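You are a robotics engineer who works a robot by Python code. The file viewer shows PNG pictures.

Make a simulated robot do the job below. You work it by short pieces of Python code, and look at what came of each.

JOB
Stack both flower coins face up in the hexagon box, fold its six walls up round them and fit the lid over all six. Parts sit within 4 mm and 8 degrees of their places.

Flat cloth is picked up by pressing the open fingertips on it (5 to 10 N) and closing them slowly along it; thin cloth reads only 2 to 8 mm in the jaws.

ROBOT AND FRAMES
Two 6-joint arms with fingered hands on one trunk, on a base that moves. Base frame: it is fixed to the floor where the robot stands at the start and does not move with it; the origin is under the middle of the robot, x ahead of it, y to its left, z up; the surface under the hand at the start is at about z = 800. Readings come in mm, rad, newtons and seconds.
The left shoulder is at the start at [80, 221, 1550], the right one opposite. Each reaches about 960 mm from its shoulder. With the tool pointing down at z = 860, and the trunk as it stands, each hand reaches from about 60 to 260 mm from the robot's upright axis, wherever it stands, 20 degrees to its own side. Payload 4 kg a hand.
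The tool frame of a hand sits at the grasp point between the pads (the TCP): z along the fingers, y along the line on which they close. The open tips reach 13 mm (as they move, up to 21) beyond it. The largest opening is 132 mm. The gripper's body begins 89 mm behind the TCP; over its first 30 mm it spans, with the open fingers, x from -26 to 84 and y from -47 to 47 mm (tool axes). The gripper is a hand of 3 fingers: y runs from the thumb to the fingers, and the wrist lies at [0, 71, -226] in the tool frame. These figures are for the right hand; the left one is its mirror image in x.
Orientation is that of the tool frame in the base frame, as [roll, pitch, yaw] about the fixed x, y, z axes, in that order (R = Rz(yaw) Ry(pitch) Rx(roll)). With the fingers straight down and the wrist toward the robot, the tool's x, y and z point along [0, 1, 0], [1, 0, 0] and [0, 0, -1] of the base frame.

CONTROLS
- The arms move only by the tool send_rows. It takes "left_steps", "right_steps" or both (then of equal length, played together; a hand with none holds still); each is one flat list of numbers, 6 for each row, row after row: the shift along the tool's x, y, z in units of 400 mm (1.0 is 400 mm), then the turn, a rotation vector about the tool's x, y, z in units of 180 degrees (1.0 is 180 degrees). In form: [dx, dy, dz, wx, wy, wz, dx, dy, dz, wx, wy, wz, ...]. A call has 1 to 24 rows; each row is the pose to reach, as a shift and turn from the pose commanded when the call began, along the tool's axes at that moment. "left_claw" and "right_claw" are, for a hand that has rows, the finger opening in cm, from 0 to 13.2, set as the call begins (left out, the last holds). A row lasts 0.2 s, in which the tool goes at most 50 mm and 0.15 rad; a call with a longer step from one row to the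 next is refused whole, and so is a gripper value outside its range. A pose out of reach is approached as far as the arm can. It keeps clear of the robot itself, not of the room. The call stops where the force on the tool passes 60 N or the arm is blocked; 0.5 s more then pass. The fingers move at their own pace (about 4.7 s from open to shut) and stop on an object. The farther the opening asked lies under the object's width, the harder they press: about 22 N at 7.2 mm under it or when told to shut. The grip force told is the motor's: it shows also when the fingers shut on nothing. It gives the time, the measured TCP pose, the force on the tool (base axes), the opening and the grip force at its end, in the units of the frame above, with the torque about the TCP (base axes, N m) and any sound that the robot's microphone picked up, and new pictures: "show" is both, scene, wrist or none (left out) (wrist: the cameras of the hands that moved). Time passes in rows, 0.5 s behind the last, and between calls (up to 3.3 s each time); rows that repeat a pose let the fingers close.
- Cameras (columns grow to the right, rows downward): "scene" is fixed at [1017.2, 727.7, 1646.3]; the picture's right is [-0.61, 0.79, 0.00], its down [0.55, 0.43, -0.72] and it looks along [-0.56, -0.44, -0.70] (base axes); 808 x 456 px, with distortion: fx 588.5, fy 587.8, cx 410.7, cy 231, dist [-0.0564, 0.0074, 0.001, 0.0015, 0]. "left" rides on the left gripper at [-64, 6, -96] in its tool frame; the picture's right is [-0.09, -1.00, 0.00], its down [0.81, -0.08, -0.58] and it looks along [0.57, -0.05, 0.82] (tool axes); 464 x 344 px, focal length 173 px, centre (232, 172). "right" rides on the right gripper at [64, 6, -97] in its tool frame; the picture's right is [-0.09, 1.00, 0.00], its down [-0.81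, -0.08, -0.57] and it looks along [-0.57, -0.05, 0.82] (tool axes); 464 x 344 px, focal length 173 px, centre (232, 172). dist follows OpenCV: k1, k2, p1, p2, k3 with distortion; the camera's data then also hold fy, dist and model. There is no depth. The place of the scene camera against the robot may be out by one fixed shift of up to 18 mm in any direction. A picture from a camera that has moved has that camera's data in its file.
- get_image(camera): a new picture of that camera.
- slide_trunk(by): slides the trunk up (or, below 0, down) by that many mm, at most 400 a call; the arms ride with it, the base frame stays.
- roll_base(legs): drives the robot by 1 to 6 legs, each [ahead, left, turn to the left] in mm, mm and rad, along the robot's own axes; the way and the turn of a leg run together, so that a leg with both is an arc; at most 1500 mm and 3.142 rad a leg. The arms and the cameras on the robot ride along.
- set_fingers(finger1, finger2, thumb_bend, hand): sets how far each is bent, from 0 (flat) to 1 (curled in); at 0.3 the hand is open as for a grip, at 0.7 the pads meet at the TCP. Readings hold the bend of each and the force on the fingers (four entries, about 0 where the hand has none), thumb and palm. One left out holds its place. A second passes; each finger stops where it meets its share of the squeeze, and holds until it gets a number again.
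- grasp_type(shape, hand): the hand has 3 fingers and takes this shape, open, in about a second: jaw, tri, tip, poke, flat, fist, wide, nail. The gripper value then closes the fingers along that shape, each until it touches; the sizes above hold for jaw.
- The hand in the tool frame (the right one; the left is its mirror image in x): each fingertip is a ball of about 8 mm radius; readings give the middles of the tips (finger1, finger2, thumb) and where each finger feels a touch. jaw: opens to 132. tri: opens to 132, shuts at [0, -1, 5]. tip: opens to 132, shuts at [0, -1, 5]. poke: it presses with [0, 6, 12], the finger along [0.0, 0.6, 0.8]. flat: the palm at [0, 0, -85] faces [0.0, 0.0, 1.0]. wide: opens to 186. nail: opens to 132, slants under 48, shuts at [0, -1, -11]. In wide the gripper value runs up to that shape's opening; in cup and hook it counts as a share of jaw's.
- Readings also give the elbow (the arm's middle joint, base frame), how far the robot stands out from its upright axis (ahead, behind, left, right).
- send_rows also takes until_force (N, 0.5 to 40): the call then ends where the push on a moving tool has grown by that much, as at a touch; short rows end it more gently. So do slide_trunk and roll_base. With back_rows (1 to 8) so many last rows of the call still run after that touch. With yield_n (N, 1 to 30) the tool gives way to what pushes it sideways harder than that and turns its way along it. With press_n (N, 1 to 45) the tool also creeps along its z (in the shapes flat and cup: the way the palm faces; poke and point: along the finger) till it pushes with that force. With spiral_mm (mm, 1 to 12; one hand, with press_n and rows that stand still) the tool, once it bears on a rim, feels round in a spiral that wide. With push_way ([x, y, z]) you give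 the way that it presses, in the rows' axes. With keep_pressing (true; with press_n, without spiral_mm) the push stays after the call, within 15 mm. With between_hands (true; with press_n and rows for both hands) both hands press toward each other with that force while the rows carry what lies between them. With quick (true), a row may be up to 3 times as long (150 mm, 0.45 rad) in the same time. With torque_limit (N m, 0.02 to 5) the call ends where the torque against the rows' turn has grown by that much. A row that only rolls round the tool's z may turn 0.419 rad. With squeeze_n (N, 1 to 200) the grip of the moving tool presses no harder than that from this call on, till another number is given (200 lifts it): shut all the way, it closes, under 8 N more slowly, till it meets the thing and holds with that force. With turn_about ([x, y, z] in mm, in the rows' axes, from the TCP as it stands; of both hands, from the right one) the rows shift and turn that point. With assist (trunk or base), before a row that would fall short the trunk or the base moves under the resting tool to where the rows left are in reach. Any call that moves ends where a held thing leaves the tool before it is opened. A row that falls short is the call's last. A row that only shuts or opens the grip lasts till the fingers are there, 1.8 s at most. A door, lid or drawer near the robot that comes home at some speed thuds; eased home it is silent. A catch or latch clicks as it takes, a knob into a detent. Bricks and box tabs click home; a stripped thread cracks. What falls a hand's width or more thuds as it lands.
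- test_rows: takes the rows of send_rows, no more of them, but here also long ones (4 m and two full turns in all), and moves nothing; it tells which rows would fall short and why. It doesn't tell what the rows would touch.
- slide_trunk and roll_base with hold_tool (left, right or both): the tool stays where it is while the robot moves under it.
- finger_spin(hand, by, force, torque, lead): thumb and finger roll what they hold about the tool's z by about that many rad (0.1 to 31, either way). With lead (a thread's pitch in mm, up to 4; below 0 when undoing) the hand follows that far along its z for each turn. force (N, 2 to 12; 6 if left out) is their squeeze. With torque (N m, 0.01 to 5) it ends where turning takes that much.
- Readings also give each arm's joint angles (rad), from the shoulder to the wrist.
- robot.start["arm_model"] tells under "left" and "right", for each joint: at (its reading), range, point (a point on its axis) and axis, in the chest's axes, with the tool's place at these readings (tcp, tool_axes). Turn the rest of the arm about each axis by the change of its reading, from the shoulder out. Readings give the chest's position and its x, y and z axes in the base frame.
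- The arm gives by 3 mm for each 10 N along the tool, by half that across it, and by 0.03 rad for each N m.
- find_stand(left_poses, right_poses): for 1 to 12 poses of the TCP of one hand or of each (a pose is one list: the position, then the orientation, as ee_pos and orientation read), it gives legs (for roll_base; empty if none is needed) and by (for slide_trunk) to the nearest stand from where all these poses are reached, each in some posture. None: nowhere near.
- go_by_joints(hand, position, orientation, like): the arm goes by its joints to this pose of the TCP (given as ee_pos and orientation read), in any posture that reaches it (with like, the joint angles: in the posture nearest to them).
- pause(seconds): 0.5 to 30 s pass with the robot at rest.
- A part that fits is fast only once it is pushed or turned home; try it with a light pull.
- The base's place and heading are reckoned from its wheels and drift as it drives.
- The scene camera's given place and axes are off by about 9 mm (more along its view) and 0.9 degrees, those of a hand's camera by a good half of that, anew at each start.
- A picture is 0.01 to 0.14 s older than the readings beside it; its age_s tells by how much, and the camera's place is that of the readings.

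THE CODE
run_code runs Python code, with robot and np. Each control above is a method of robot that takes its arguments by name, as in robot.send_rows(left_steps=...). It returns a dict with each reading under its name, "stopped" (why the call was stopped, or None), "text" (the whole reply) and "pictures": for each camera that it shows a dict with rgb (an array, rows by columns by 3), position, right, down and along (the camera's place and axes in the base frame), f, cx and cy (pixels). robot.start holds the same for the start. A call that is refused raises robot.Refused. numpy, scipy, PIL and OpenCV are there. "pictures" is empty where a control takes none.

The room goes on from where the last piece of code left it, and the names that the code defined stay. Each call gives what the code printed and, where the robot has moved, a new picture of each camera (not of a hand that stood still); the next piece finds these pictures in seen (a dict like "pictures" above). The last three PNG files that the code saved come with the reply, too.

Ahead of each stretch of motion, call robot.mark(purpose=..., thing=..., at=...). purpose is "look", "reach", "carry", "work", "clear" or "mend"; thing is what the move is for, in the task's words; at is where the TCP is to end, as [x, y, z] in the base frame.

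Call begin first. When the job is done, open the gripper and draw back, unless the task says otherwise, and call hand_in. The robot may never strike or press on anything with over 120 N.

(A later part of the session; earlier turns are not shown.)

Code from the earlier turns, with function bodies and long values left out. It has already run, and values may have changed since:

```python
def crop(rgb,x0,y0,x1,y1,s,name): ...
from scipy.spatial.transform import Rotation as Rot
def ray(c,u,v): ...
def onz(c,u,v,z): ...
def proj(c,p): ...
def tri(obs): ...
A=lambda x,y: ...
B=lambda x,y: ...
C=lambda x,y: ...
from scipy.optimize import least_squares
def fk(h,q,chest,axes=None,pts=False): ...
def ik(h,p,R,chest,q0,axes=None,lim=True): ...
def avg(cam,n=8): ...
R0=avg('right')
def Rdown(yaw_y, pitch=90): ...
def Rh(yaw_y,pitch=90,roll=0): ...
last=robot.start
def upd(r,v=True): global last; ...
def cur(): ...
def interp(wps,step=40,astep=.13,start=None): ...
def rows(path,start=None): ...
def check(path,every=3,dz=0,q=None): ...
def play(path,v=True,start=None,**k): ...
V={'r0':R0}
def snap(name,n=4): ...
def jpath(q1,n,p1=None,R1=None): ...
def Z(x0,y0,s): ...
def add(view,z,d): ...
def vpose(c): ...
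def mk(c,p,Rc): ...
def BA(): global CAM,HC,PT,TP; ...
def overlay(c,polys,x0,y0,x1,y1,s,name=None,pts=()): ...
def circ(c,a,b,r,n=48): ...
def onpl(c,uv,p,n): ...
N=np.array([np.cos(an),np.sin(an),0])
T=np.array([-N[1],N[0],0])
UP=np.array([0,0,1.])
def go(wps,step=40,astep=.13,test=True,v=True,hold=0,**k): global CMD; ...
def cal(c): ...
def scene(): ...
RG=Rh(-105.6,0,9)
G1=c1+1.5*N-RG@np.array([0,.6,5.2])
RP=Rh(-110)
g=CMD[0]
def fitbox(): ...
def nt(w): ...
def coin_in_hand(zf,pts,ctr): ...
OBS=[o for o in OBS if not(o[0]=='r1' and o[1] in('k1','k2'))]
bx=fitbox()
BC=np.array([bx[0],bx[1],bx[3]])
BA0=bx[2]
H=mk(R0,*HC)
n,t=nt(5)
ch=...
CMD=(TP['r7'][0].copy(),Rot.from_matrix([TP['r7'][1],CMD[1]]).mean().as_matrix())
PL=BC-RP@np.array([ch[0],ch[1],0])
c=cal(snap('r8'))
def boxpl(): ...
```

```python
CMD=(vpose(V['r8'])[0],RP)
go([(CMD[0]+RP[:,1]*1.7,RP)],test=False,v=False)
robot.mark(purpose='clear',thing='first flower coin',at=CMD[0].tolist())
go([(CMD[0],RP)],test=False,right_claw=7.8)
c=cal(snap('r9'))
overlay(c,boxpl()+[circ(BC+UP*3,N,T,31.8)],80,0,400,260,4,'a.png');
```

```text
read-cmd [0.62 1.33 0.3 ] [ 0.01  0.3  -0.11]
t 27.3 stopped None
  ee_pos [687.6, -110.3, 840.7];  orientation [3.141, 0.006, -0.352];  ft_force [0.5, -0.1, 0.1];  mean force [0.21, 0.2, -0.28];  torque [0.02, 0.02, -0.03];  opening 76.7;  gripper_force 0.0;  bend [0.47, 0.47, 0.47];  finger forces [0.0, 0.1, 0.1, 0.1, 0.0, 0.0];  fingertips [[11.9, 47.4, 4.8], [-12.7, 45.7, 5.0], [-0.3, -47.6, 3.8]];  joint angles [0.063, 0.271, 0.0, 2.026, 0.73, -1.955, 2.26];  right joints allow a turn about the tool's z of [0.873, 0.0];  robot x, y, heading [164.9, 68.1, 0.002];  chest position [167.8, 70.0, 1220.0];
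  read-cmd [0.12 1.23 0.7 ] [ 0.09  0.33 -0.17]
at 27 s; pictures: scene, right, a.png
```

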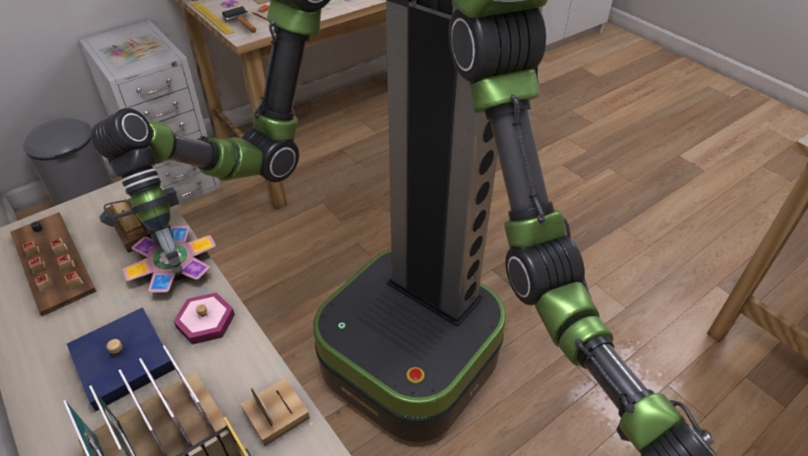

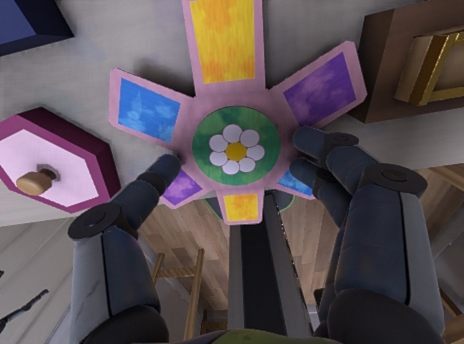

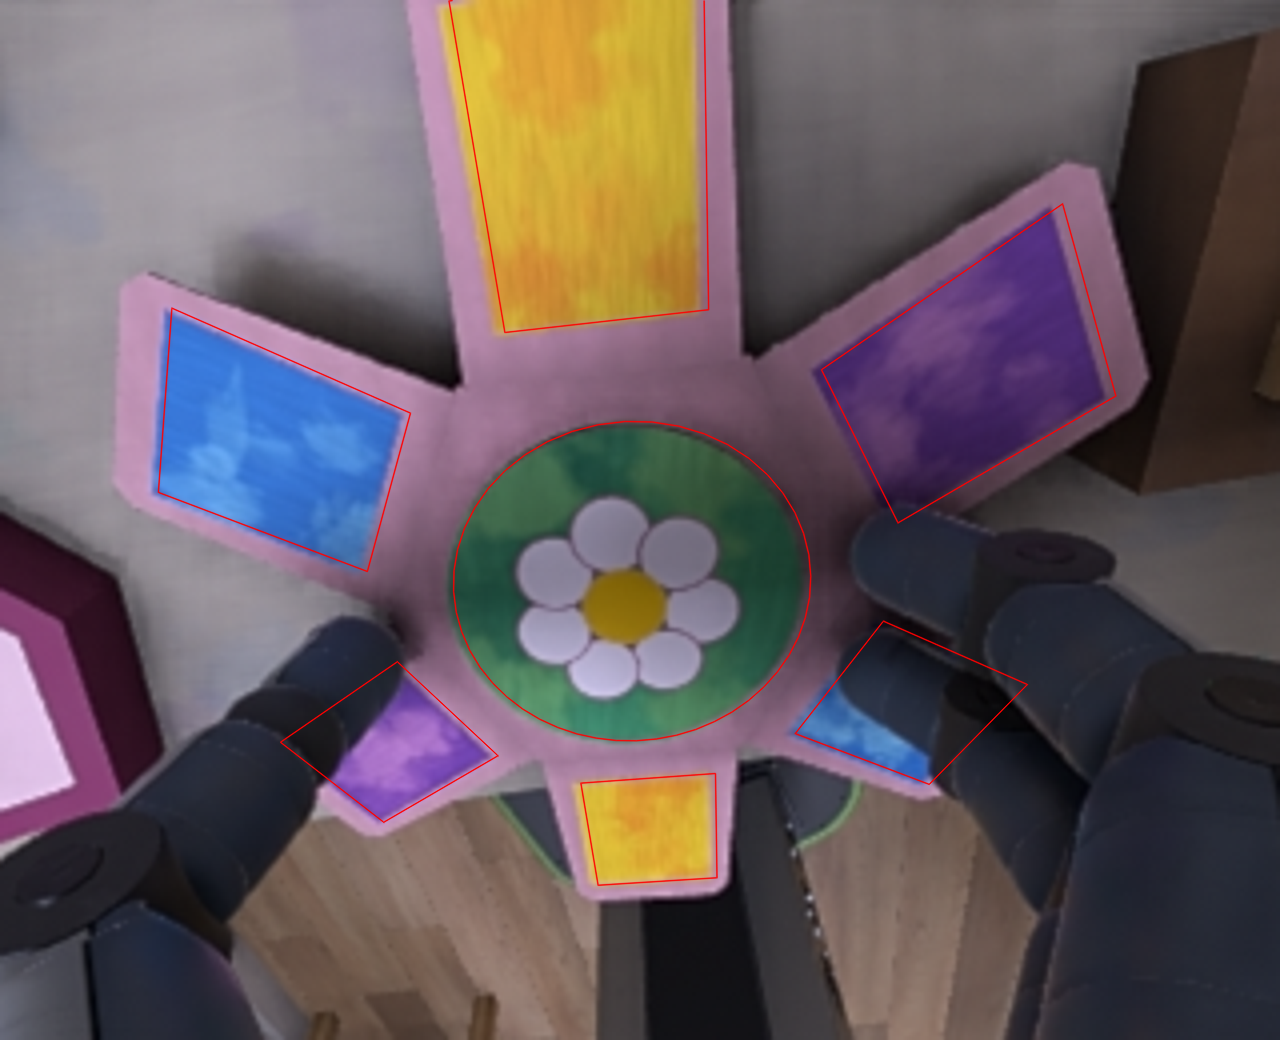

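```python
PL1=CMD[0].copy();ch1=ch.copy()
c1=PT['c1'];c2=onz(CAM['r3'],*Z(190,55,6)(230,209),c1[2]);print(c2,(c2-c1)@N,(c2-c1)@T)
G2=G1+N*((c2-c1)@N-.5)+UP*2.2+T*.4+np.array([-1.1,-.5,-1.0])
robot.mark(purpose='reach',thing='second flower coin',at=G2.tolist())
go([(PL1+UP*14,RP,14),(PL1+UP*40+T*15,Rh(-110,82),30),([705,60,900],Rh(-108,52,4),45),([735,245,880],Rh(-106,14,8),45),(G2-N*42+UP*8,Rh(-105.6,2,9),30),(G2-N*18+UP*1,RG,15),(G2,RG,10)],astep=.145)
c=cal(snap('r10'));print(vpose(V['r10'])[0]-CMD[0])
pl=[circ(c2+N*d,T,UP,31.8) for d in (0,3)]
vp=vpose(V['r10']);tips=[vp[0]+vp[1]@t for t in V['r10']['tips']]
overlay(c,pl,130,70,350,220,5,'a.png',tips);overlay(scene(),pl,220,340,350,456,8,'b.png',tips);
```

```text
[798.19 269.93 843.14] 33.407682209038605 -0.1523309449209409
t 31.4 stopped None
  ee_pos [794.2, 269.9, 841.4];  orientation [1.613, -1.408, 1.252];  ft_force [-0.7, 0.0, -0.4];  torque [0.02, 0.05, 0.03];  opening 77.3;  gripper_force 0.0;  bend [0.47, 0.46, 0.47];  finger forces [0.0, 0.0, 0.0, 0.0, 0.1, 0.0];  fingertips [[11.9, 47.4, 4.8], [-12.0, 46.6, 4.5], [-0.3, -47.6, 3.8]];  joint angles [-0.93, 0.384, 0.0, 1.204, -1.328, -0.524, 2.801];  right joints allow a turn about the tool's z of [0.0, -2.269];  robot x, y, heading [164.9, 68.1, 0.002];  chest position [168.0, 71.7, 1219.3];
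  read-cmd [ 0.39 -1.24 -1.41] [-0.2   0.46 -0.28]
[ 0.58 -2.11 -1.29]
at 31 s; pictures: scene, right, a.png, b.png
```

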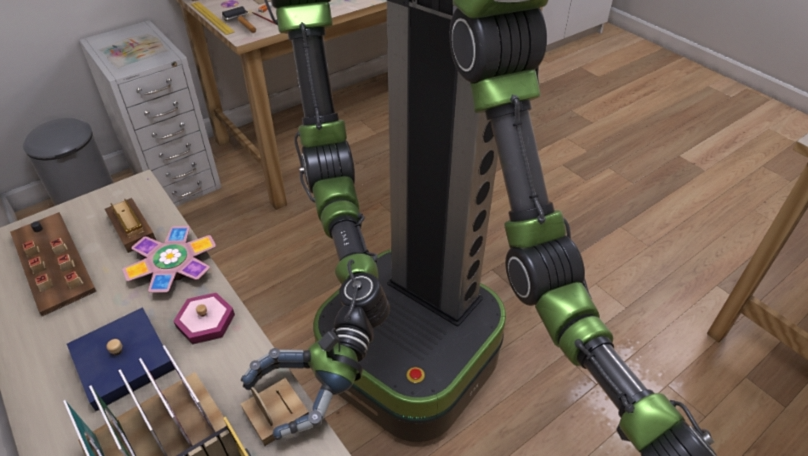

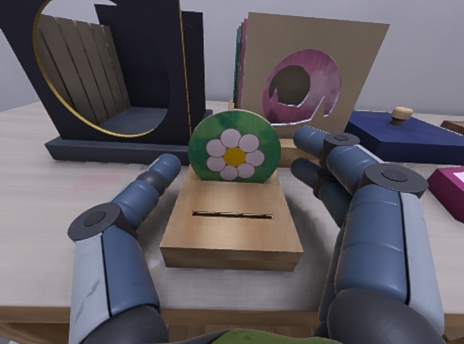

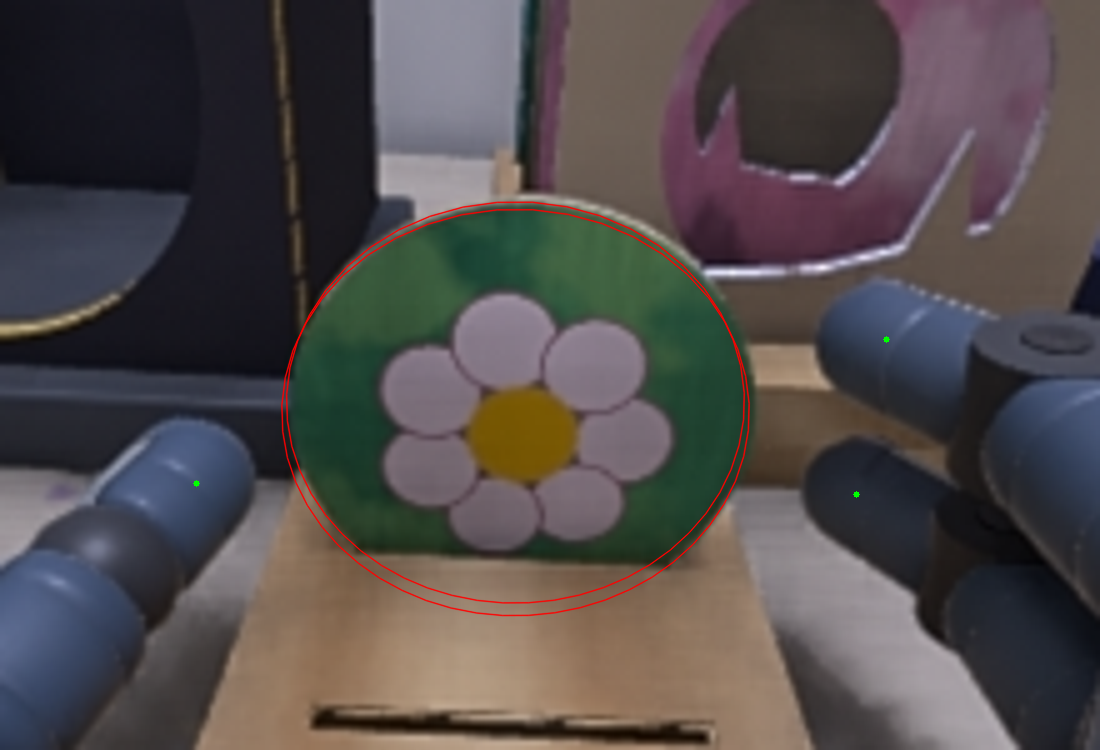

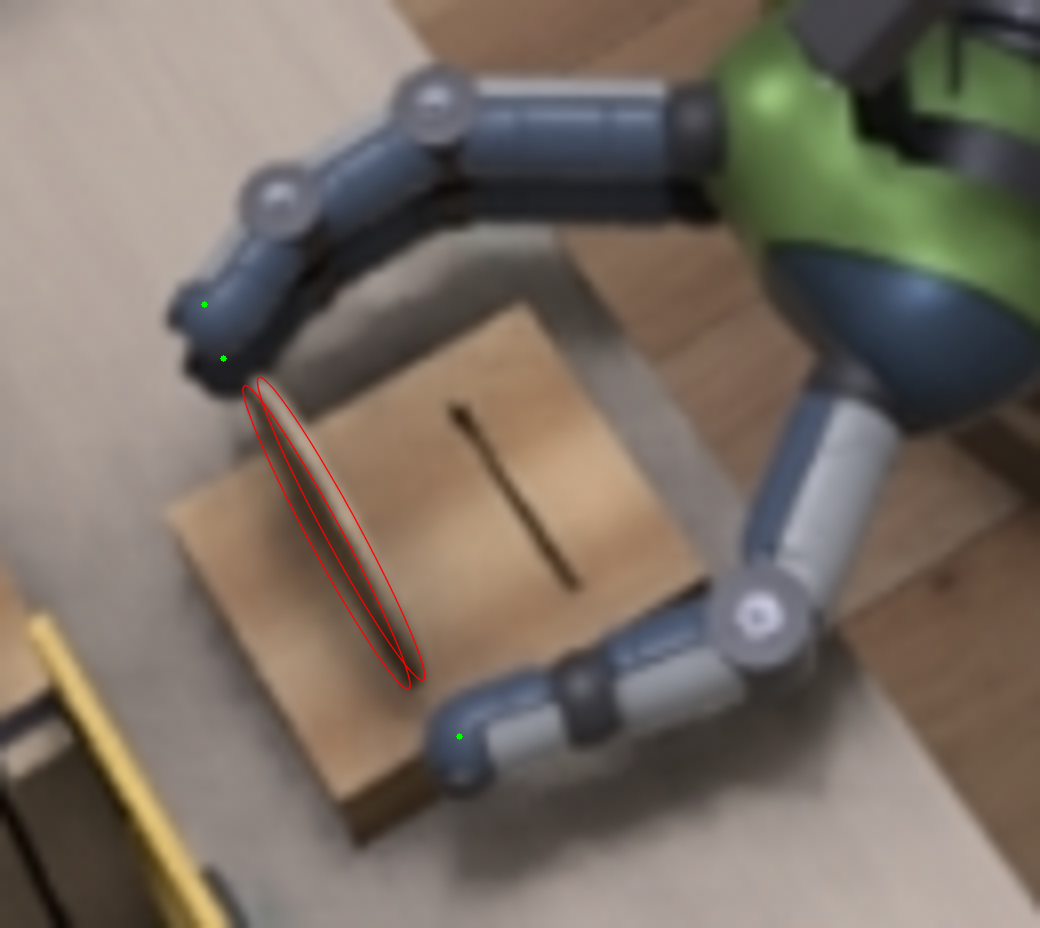

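```python
go([(G2+UP*1.5+T*1.2+N*.4,RG)],right_claw=5.0,squeeze_n=6,test=False,hold=1)
ff=last['right_finger forces'];tc=np.array(last['right_touch'],float)
if min(ff[0],ff[1])>1 and 52<last['right_opening']<64 and np.all(np.abs(tc[:,2]-5)<3):
    robot.mark(purpose='carry',thing='second flower coin',at=PL1.tolist())
    g=CMD[0]
    go([(g+UP*21,RG,7),(g+UP*48-N*25-T*20,Rh(-106,10,8),22),([712,30,897],Rh(-109,68,2),34),(PL1+UP*24+T*8,Rh(-110,88),30),(PL1+UP*8,RP,8)])
    c=cal(snap('r11'))
    overlay(c,boxpl()+[circ(BC+UP*(cur()[0][2]-3.5-BC[2]),N,T,31.8)],80,0,400,260,4,'a.png');
```

```text
t 32.3 stopped None
  ee_pos [794.5, 272.1, 842.6];  orientation [1.613, -1.408, 1.252];  ft_force [1.3, -0.1, 0.5];  torque [0.02, 0.02, 0.0];  opening 57.7;  gripper_force 6.0;  bend [0.52, 0.52, 0.53];  finger forces [2.5, 2.4, 0.0, 0.1, 4.7, 0.0];  fingertips [[12.4, 37.7, 5.4], [-11.8, 37.1, 4.5], [0.0, -37.1, 4.3]];  touch [[9.1, 32.1, 4.9], [-9.4, 31.0, 5.6], [1.4, -30.2, 4.5]];  joint angles [-0.93, 0.389, 0.0, 1.201, -1.325, -0.524, 2.798];  right joints allow a turn about the tool's z of [0.0, -2.269];  robot x, y, heading [164.9, 68.1, 0.002];  chest position [167.9, 71.9, 1219.3];
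  read-cmd [-0.02 -0.09 -1.71] [-0.2   0.46 -0.28]
t 33.6 stopped stopped in row 4 (right hand): the held thing left the tool; the commanded pose is now the measured one
  ee_pos [782.4, 267.3, 876.4];  orientation [1.996, -1.403, 0.875];  ft_force [-0.1, 1.1, 1.1];  torque [0.01, 0.0, -0.03];  opening 49.7;  gripper_force 0.1;  bend [0.55, 0.55, 0.55];  finger forces [0.0, 0.1, 0.0, 0.0, 0.1, 0.0];  fingertips [[12.2, 32.9, 4.8], [-11.9, 33.0, 5.0], [0.0, -34.1, 4.2]];  joint angles [-0.941, 0.354, 0.0, 1.389, -1.026, -0.604, 2.519];  right joints allow a turn about the tool's z of [0.175, -2.967];  robot x, y, heading [164.9, 68.1, 0.002];  chest position [167.5, 71.6, 1219.3];  stopped in row 4 (right hand) the held thing left the tool; the commanded pose is now the measured one;
  read-cmd [0. 0. 0.] [0. 0. 0.]
at 34 s; pictures: scene, right, a.png
```

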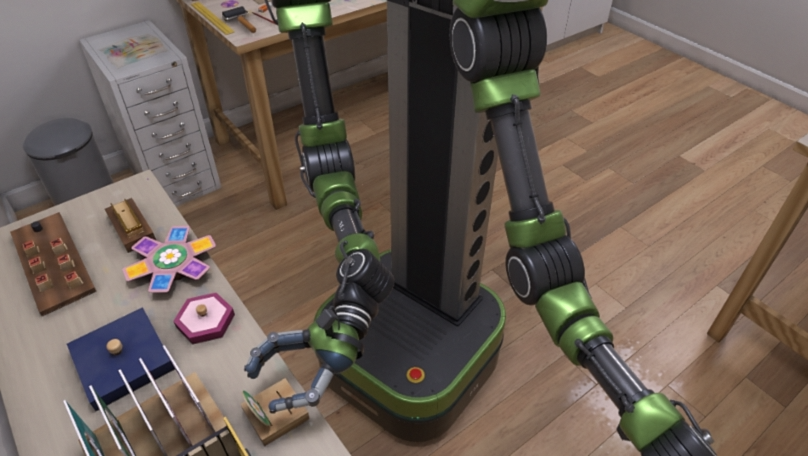

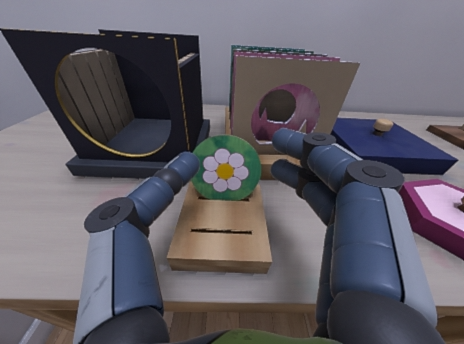

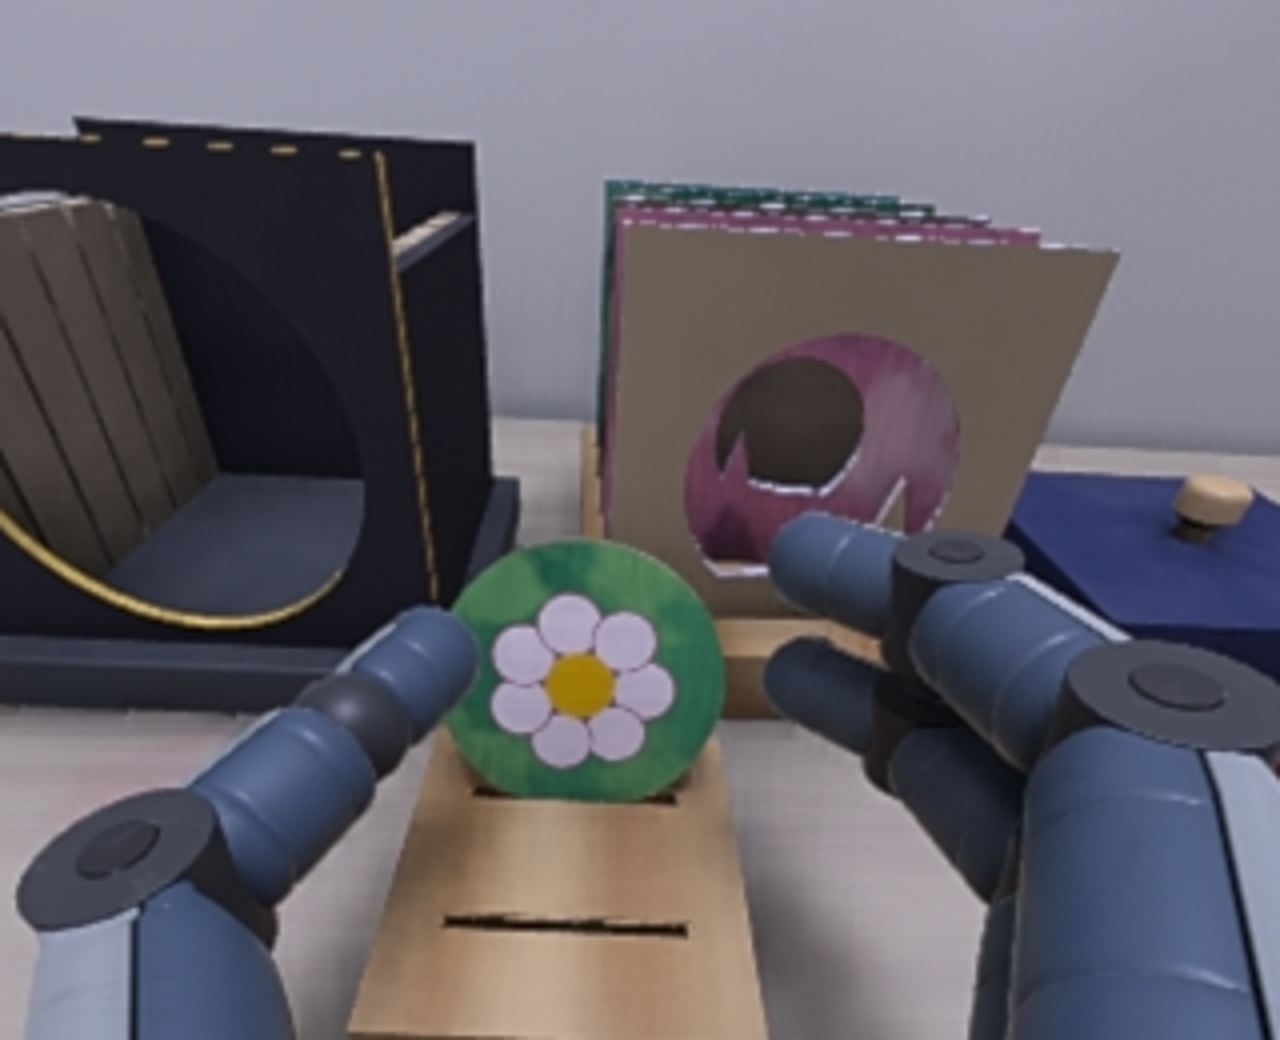

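```python
c=cal(snap('r12'));s12=scene()
print(np.abs(c['rgb'].astype(float)-V['r11']['rgb'])[130:205,185:265].mean())
crop(c['rgb'],160,120,290,280,7,'a.png');crop(s12['rgb'],225,350,325,450,10,'b.png')
```

```text
6.637833333333333
at 34 s; pictures: a.png, b.png
```

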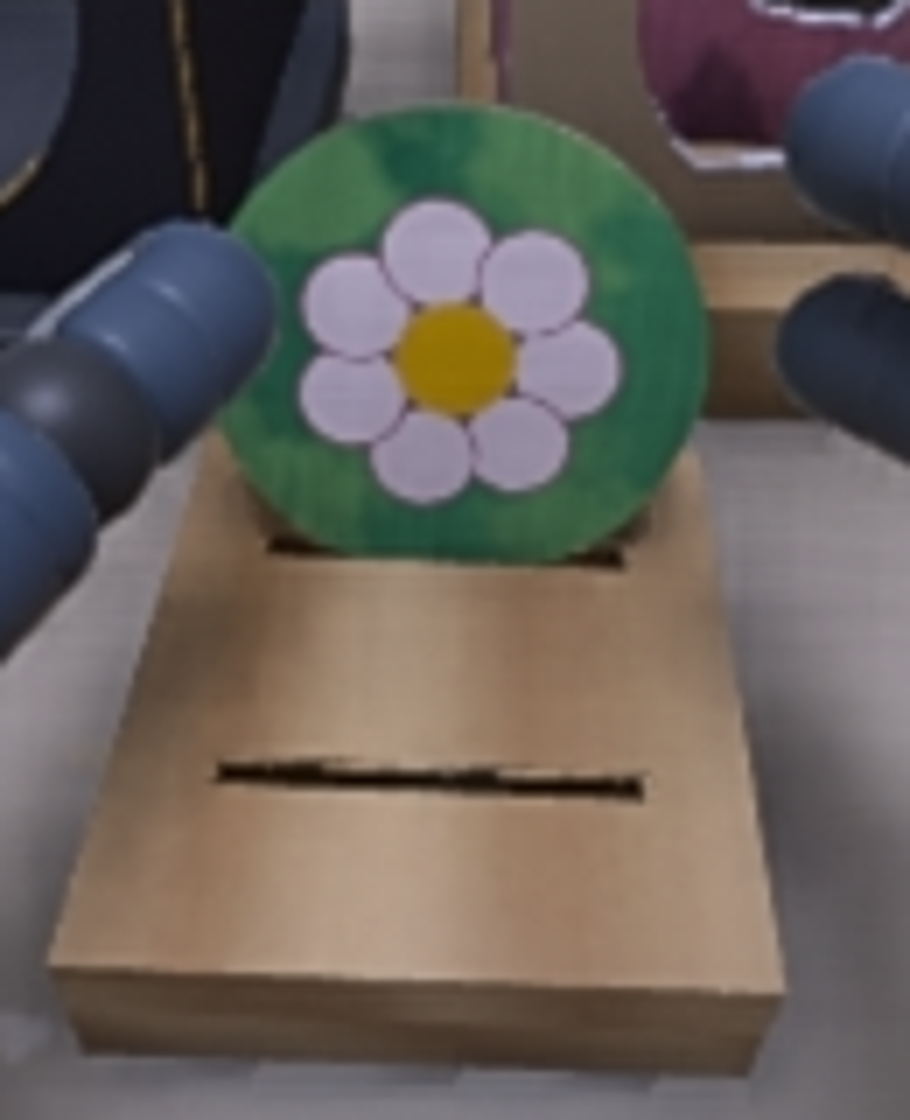

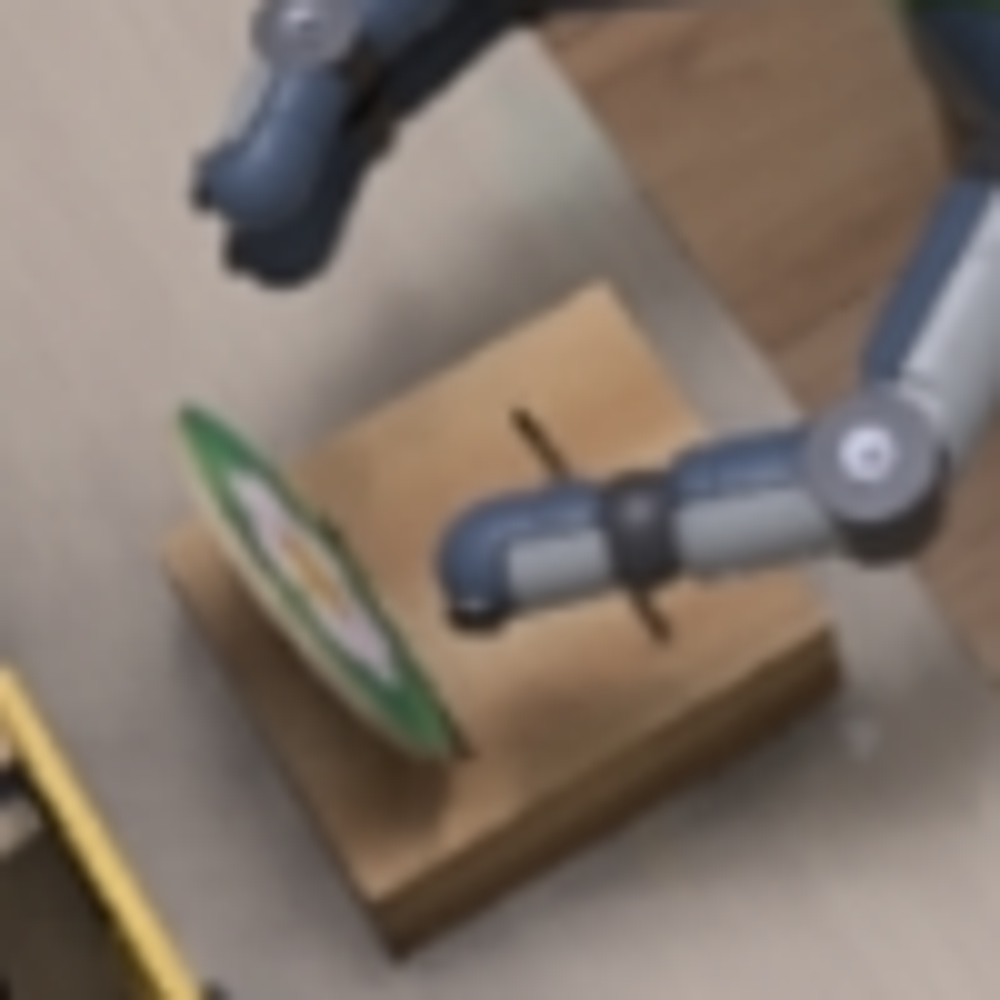

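```python
from scipy.ndimage import map_coordinates,gaussian_filter
# face texture from the first coin lying flat (r9); photometric pose fit
def samp(c,X,sig=.6):
    uv=proj(c,X);im=c['rgb'].astype(float)
    return np.stack([map_coordinates(gaussian_filter(im[...,k],sig),[uv[:,1],uv[:,0]],order=1,mode='nearest') for k in range(3)],1)
def edgefit(c,c0,n0,r=31.8,prior=.0,it=3,ctr=None):
    im=c['rgb'].astype(float);g=(im[...,1]-im[...,0])/(im.sum(2)+30)
    a0=np.cross(n0,[0.1,1,0.2]);a0/=np.linalg.norm(a0);b0=np.cross(n0,a0)
    return None
def fitc(views,c0,n0,pr=3):
    def un(x): return x[:3],Rot.from_rotvec(x[3:]).apply(n0)
    def f(x):
        c,n=un(x);a=np.cross(n,[.1,1,.2]);a/=np.linalg.norm(a);b=np.cross(n,a);r=[x[3:]*pr,[100*x[3:]@n0]]
        for cam,zf,pts,ctr in views:
            poly=proj(cam,circ(c,a,b,31.8,360))
            for p in pts:
                p=np.array(zf(*p));i=np.argmin(np.linalg.norm(poly-p,axis=1));t=poly[(i+1)%360]-poly[i-1];t/=np.linalg.norm(t);d=p-poly[i];r.append([d[0]*t[1]-d[1]*t[0]])
            r.append(2*(proj(cam,c)[0]-zf(*ctr)))
        return np.concatenate(r)
    s=least_squares(f,np.r_[c0,0,0,0]);return (*un(s.x),np.sqrt(np.mean(s.fun**2)))
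z5=Z(130,70,5)
print('r5',fitc([(H,z5,[(296,405),(771,405),(535,209),(357,278),(705,278),(357,560),(686,570)],(532,442))],np.array([0,0,3.]),np.array([0,0,1.]),30))
print('r10',fitc([(H,z5,[(287,400),(755,400),(525,205),(345,275),(700,278),(357,550),(668,561)],(523,433))],np.array([0,0,3.]),np.array([0,0,1.]),30))
add('r12',Z(160,120,7),dict(rnlt=(47,965),rnrt=(785,994),rnlb=(85,1052),rnrb=(748,1076)))
add('r10',Z(130,70,5),dict(ps=(60,492),sl=(311,727),sr=(713,743)))
add('r12',Z(160,120,7),dict(sl=(216,783),sr=(644,801)))
BA();H=mk(R0,*HC)
cc,cn,e=fitc([(CAM['r12'],Z(160,120,7),[(450,105),(708,345),(232,220),(222,440),(620,160),(310,143),(290,525),(640,500)],(456,359)),(CAM['S'],Z(225,350,10),[(188,405),(450,750),(250,458),(400,640),(250,575),(340,690)],(313,580))],c2+N*10+UP*4,N*np.cos(.35)-UP*np.sin(.35))
print(cc,cn,e,np.degrees(np.arcsin(-cn[2])),np.degrees(np.arctan2(cn[1],cn[0])))
a=np.cross(UP,cn);a/=np.linalg.norm(a);b=np.cross(cn,a)
pl=[circ(cc+cn*d,a,b,31.8) for d in (0,3)]
s12=dict(CAM['S'],rgb=s12['rgb'])
overlay(CAM['r12'],pl,160,120,290,230,7,'a.png',[cc]);overlay(s12,pl,225,350,325,450,10,'b.png',[cc]);
```

```text
r5 (array([2.06, 0.67, 2.44]), array([-0.01, -0.  ,  1.  ]), np.float64(0.5659811697032456))
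r10 (array([ 2.16, -0.64,  5.13]), array([ 0.01, -0.01,  1.  ]), np.float64(0.45640464806540015))
hand [-1.12 -1.   -2.54] [ 0.28 -0.12  0.49] sd [0.57 0.47 0.58] [0.11 0.16 0.12] scene [ -1.7  -14.03 -12.3 ] [-0.03  0.27 -0.38] rms 0.6317821213536271
r0 [ 1.58 -1.89  0.04] [ 644.65 -216.84  985.88]
r1 [0.13 0.36 0.75] [ 808.7  -148.22  986.34]
r10 [0.04 0.87 0.2 ] [794.43 269.9  841.72]
r12 [-0.37 -0.57 -0.71] [782.69 266.29 875.3 ]
r3 [-0.04  0.27 -0.31] [661.48 297.62 964.68]
r4 [ 0.09 -0.26  0.57] [713.48 301.35 852.72]
r5 [ 0.23 -0.46 -0.2 ] [763.88 280.13 840.87]
r7 [ 0.47 -0.25 -0.37] [ 687.5  -118.9   868.82]
r0 [] r1 [('Y2', np.float64(0.9))] r10 [] r12 [] r3 [] r4 [] r5 [] r7 [] S [('Y1', np.float64(1.1)), ('Y3', np.float64(1.1))] tips [array([-0.8 ,  0.25]), array([-0.23,  1.  ]), array([-0.72, -0.13])] [array([-0.85, -0.54]), array([0.11, 0.99]), array([0.12, 0.32])]
[807.88 267.28 848.6 ] [ 0.91 -0.26 -0.32] 0.4179867543869211 18.548003345843142 -15.698006145651892
at 34 s; pictures: a.png, b.png
```

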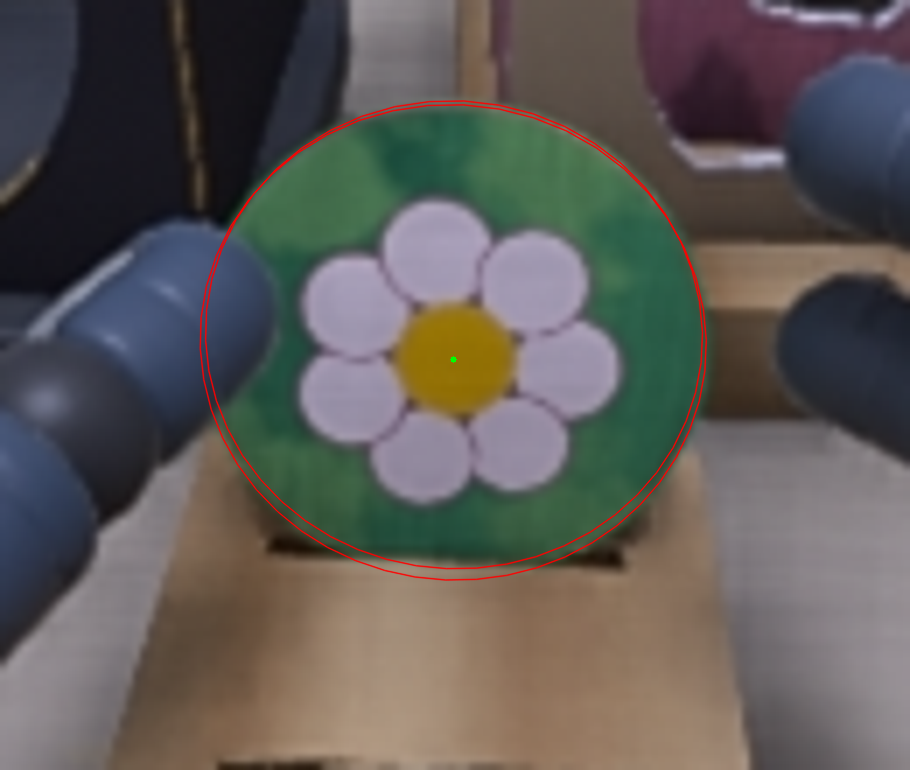

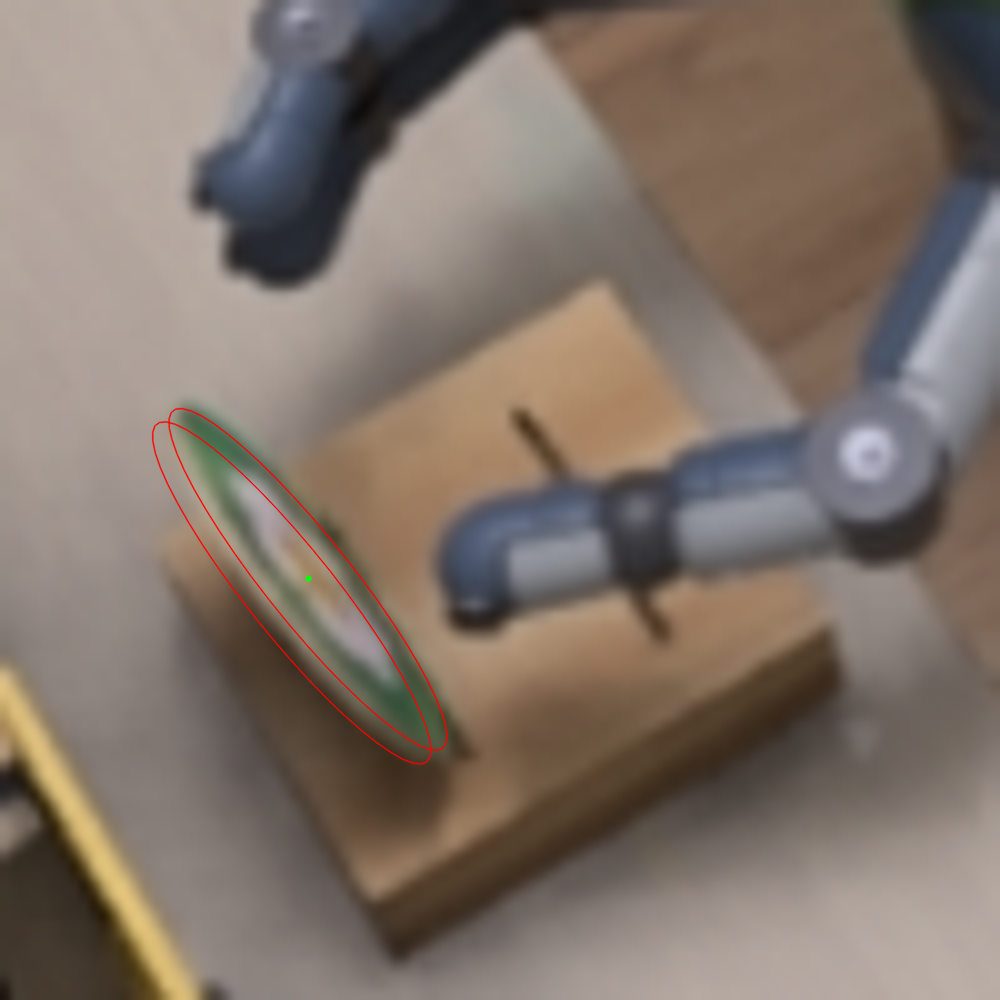

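```python
CMD=(TP['r12'][0].copy(),TP['r12'][1].copy())
RG2=Rh(-105.7,18.5,8);zz=RG2[:,2]
G3=cc-RG2@np.array([1.2,.6,2.2])
robot.mark(purpose='mend',thing='second flower coin',at=G3.tolist())
go([(G3-zz*17,RG2,5),(G3,RG2,6)],right_claw=7.8)
c=cal(snap('r13'))
vp=vpose(V['r13']);tips=[vp[0]+vp[1]@t for t in V['r13']['tips']]
overlay(dict(H,rgb=c['rgb']),[circ(np.array([1.2,.6,2.2]),np.eye(3)[0],np.eye(3)[1],31.8)],130,70,350,220,5,'a.png',[np.array([1.2,.6,2.2])]);overlay(scene(),pl,220,340,350,456,8,'b.png',tips);
```

```text
t 35.6 stopped None
  ee_pos [805.4, 269.6, 847.5];  orientation [2.738, -1.218, 0.152];  ft_force [-0.2, -0.6, -0.2];  torque [0.03, 0.0, -0.01];  opening 77.7;  gripper_force 0.0;  bend [0.47, 0.47, 0.46];  finger forces [0.0, 0.0, 0.0, 0.1, 0.0, 0.0];  fingertips [[12.7, 46.1, 4.8], [-11.8, 46.3, 4.3], [0.3, -47.8, 4.0]];  joint angles [-0.883, 0.419, 0.0, 1.372, -0.642, -0.688, 2.346];  right joints allow a turn about the tool's z of [0.349, -2.793];  robot x, y, heading [164.9, 68.1, 0.002];  chest position [168.1, 71.9, 1219.3];
  read-cmd [-0.2   1.23 -0.6 ] [-0.2   0.09  0.01]
at 36 s; pictures: scene, right, a.png, b.png
```

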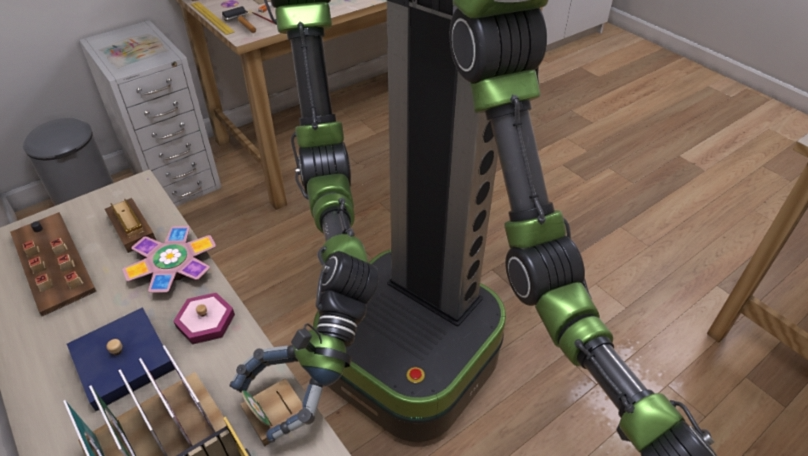

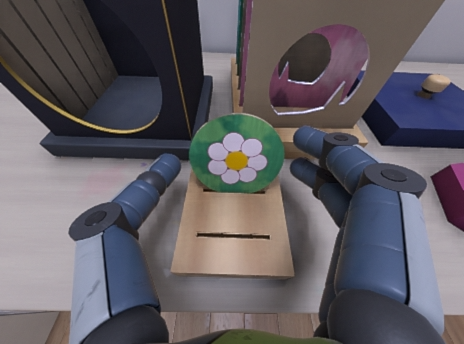

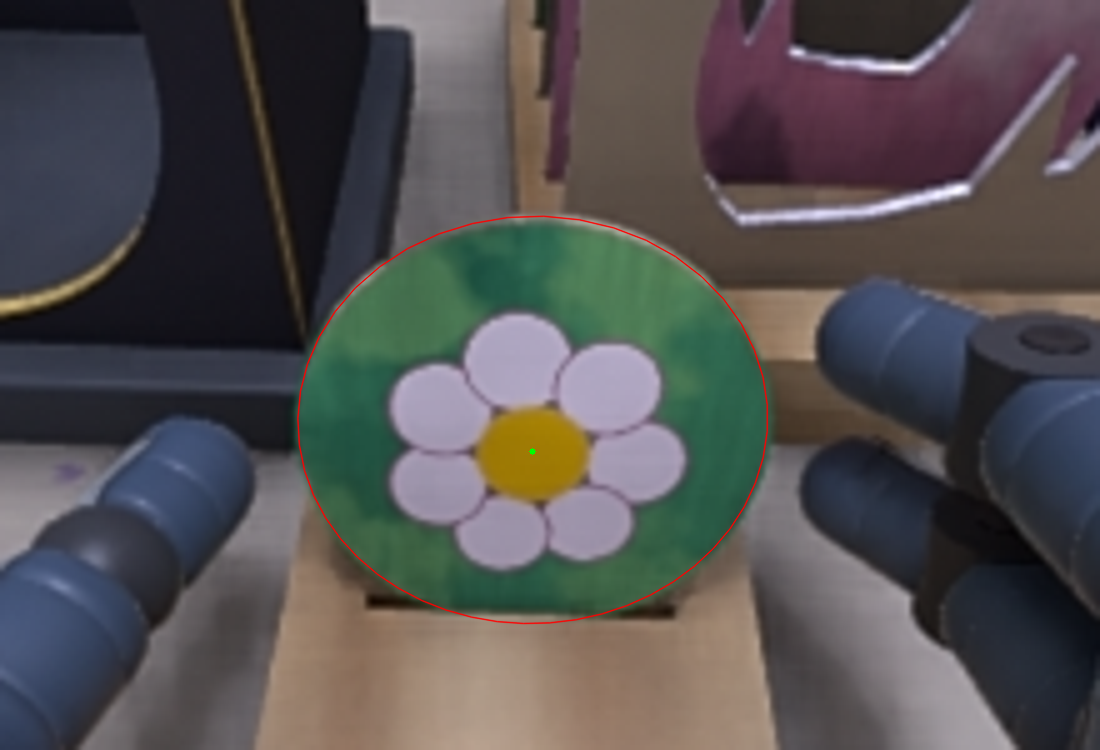

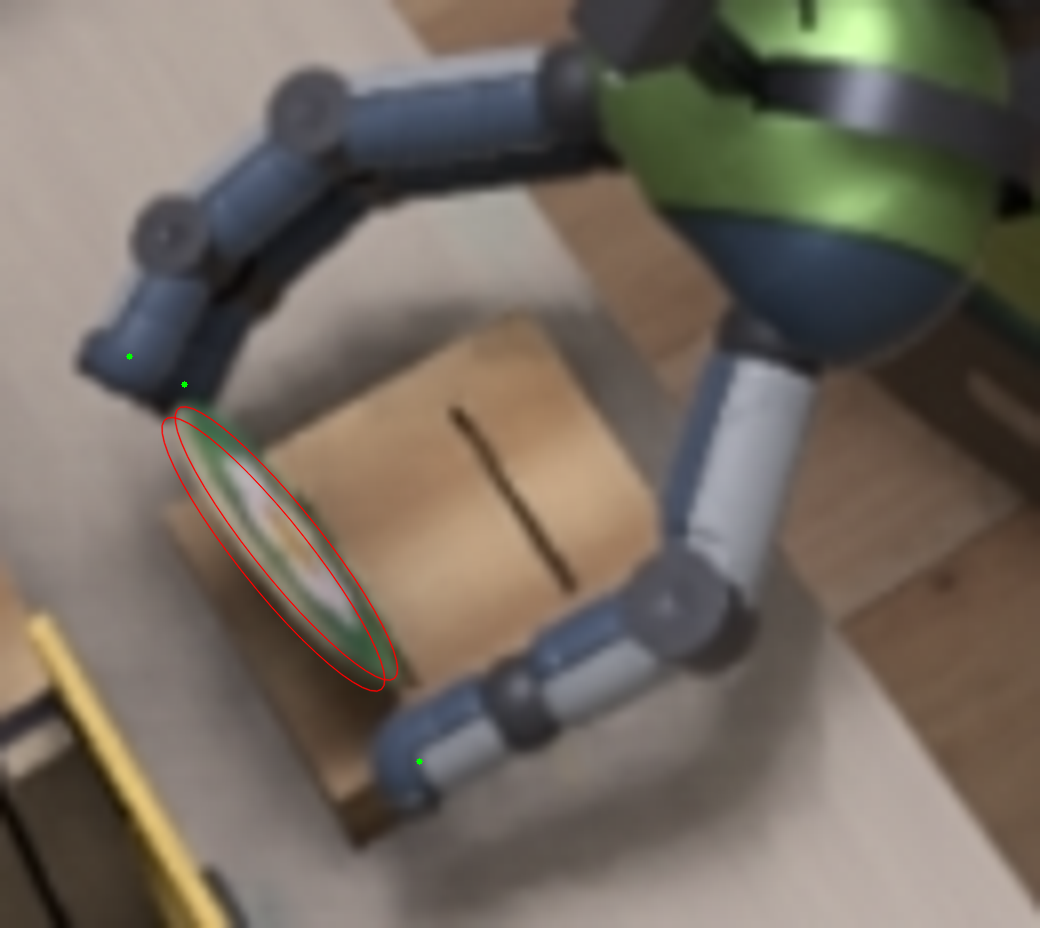

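```python
print(fitc([(H,z5,[(296,420),(771,420),(535,221),(365,281),(700,281),(380,582),(690,578)],(533,454))],np.array([0,0,3.]),np.array([0,0,1.]),30))
go([(G3,RG2)],right_claw=5.0,squeeze_n=6,test=False)
c=cal(snap('r14'))
overlay(dict(H,rgb=c['rgb']),[circ(np.array([1.2,.6,2.2]),np.eye(3)[0],np.eye(3)[1],31.8)],130,70,350,220,5,'a.png',[np.array([1.2,.6,2.2])]);
```

```text
(array([1.03, 0.69, 1.24]), array([-0.  ,  0.01,  1.  ]), np.float64(0.29753201210913166))
t 36.9 stopped None
  ee_pos [805.3, 269.7, 847.6];  orientation [2.737, -1.22, 0.152];  ft_force [1.2, 0.2, -0.3];  mean force [0.06, -0.12, -0.22];  torque [-0.02, 0.01, 0.03];  opening 45.8;  gripper_force 3.5;  bend [0.57, 0.56, 0.56];  finger forces [0.0, 0.6, 0.0, 0.0, 0.7, 0.0];  fingertips [[12.0, 30.2, 5.5], [-12.7, 31.1, 5.0], [-0.9, -31.5, 3.7]];  touch [None, [-13.0, 35.8, -12.7], [-0.3, -23.0, 1.4]];  joint angles [-0.883, 0.419, 0.0, 1.374, -0.641, -0.688, 2.344];  right joints allow a turn about the tool's z of [0.349, -2.793];  robot x, y, heading [164.9, 68.1, 0.002];  chest position [168.0, 71.9, 1219.3];
  read-cmd [-0.3   1.33 -0.5 ] [-0.2  -0.03 -0.04]
at 37 s; pictures: scene, right, a.png
```

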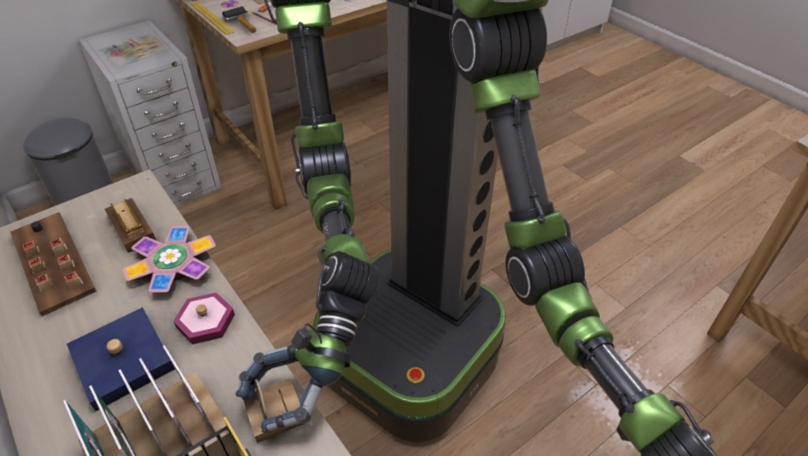

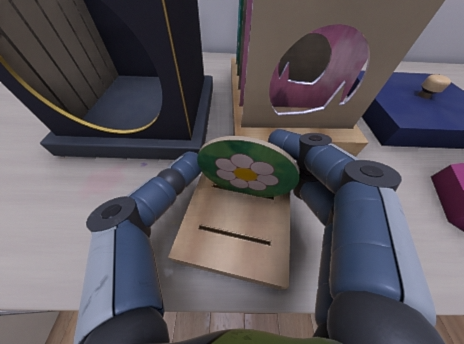

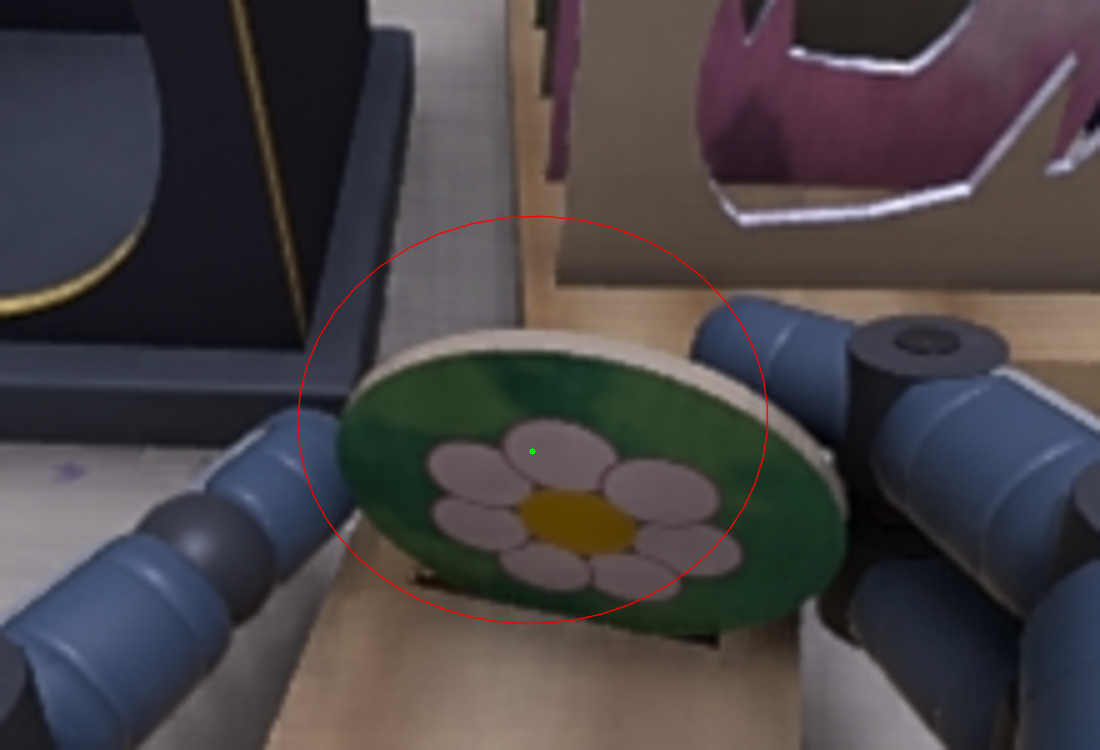

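```python
c=cal(snap('r15'));s15=scene()
crop(c['rgb'],160,120,320,300,6,'a.png');crop(s15['rgb'],225,350,325,450,10,'b.png')
```

```text
at 37 s; pictures: a.png, b.png
```

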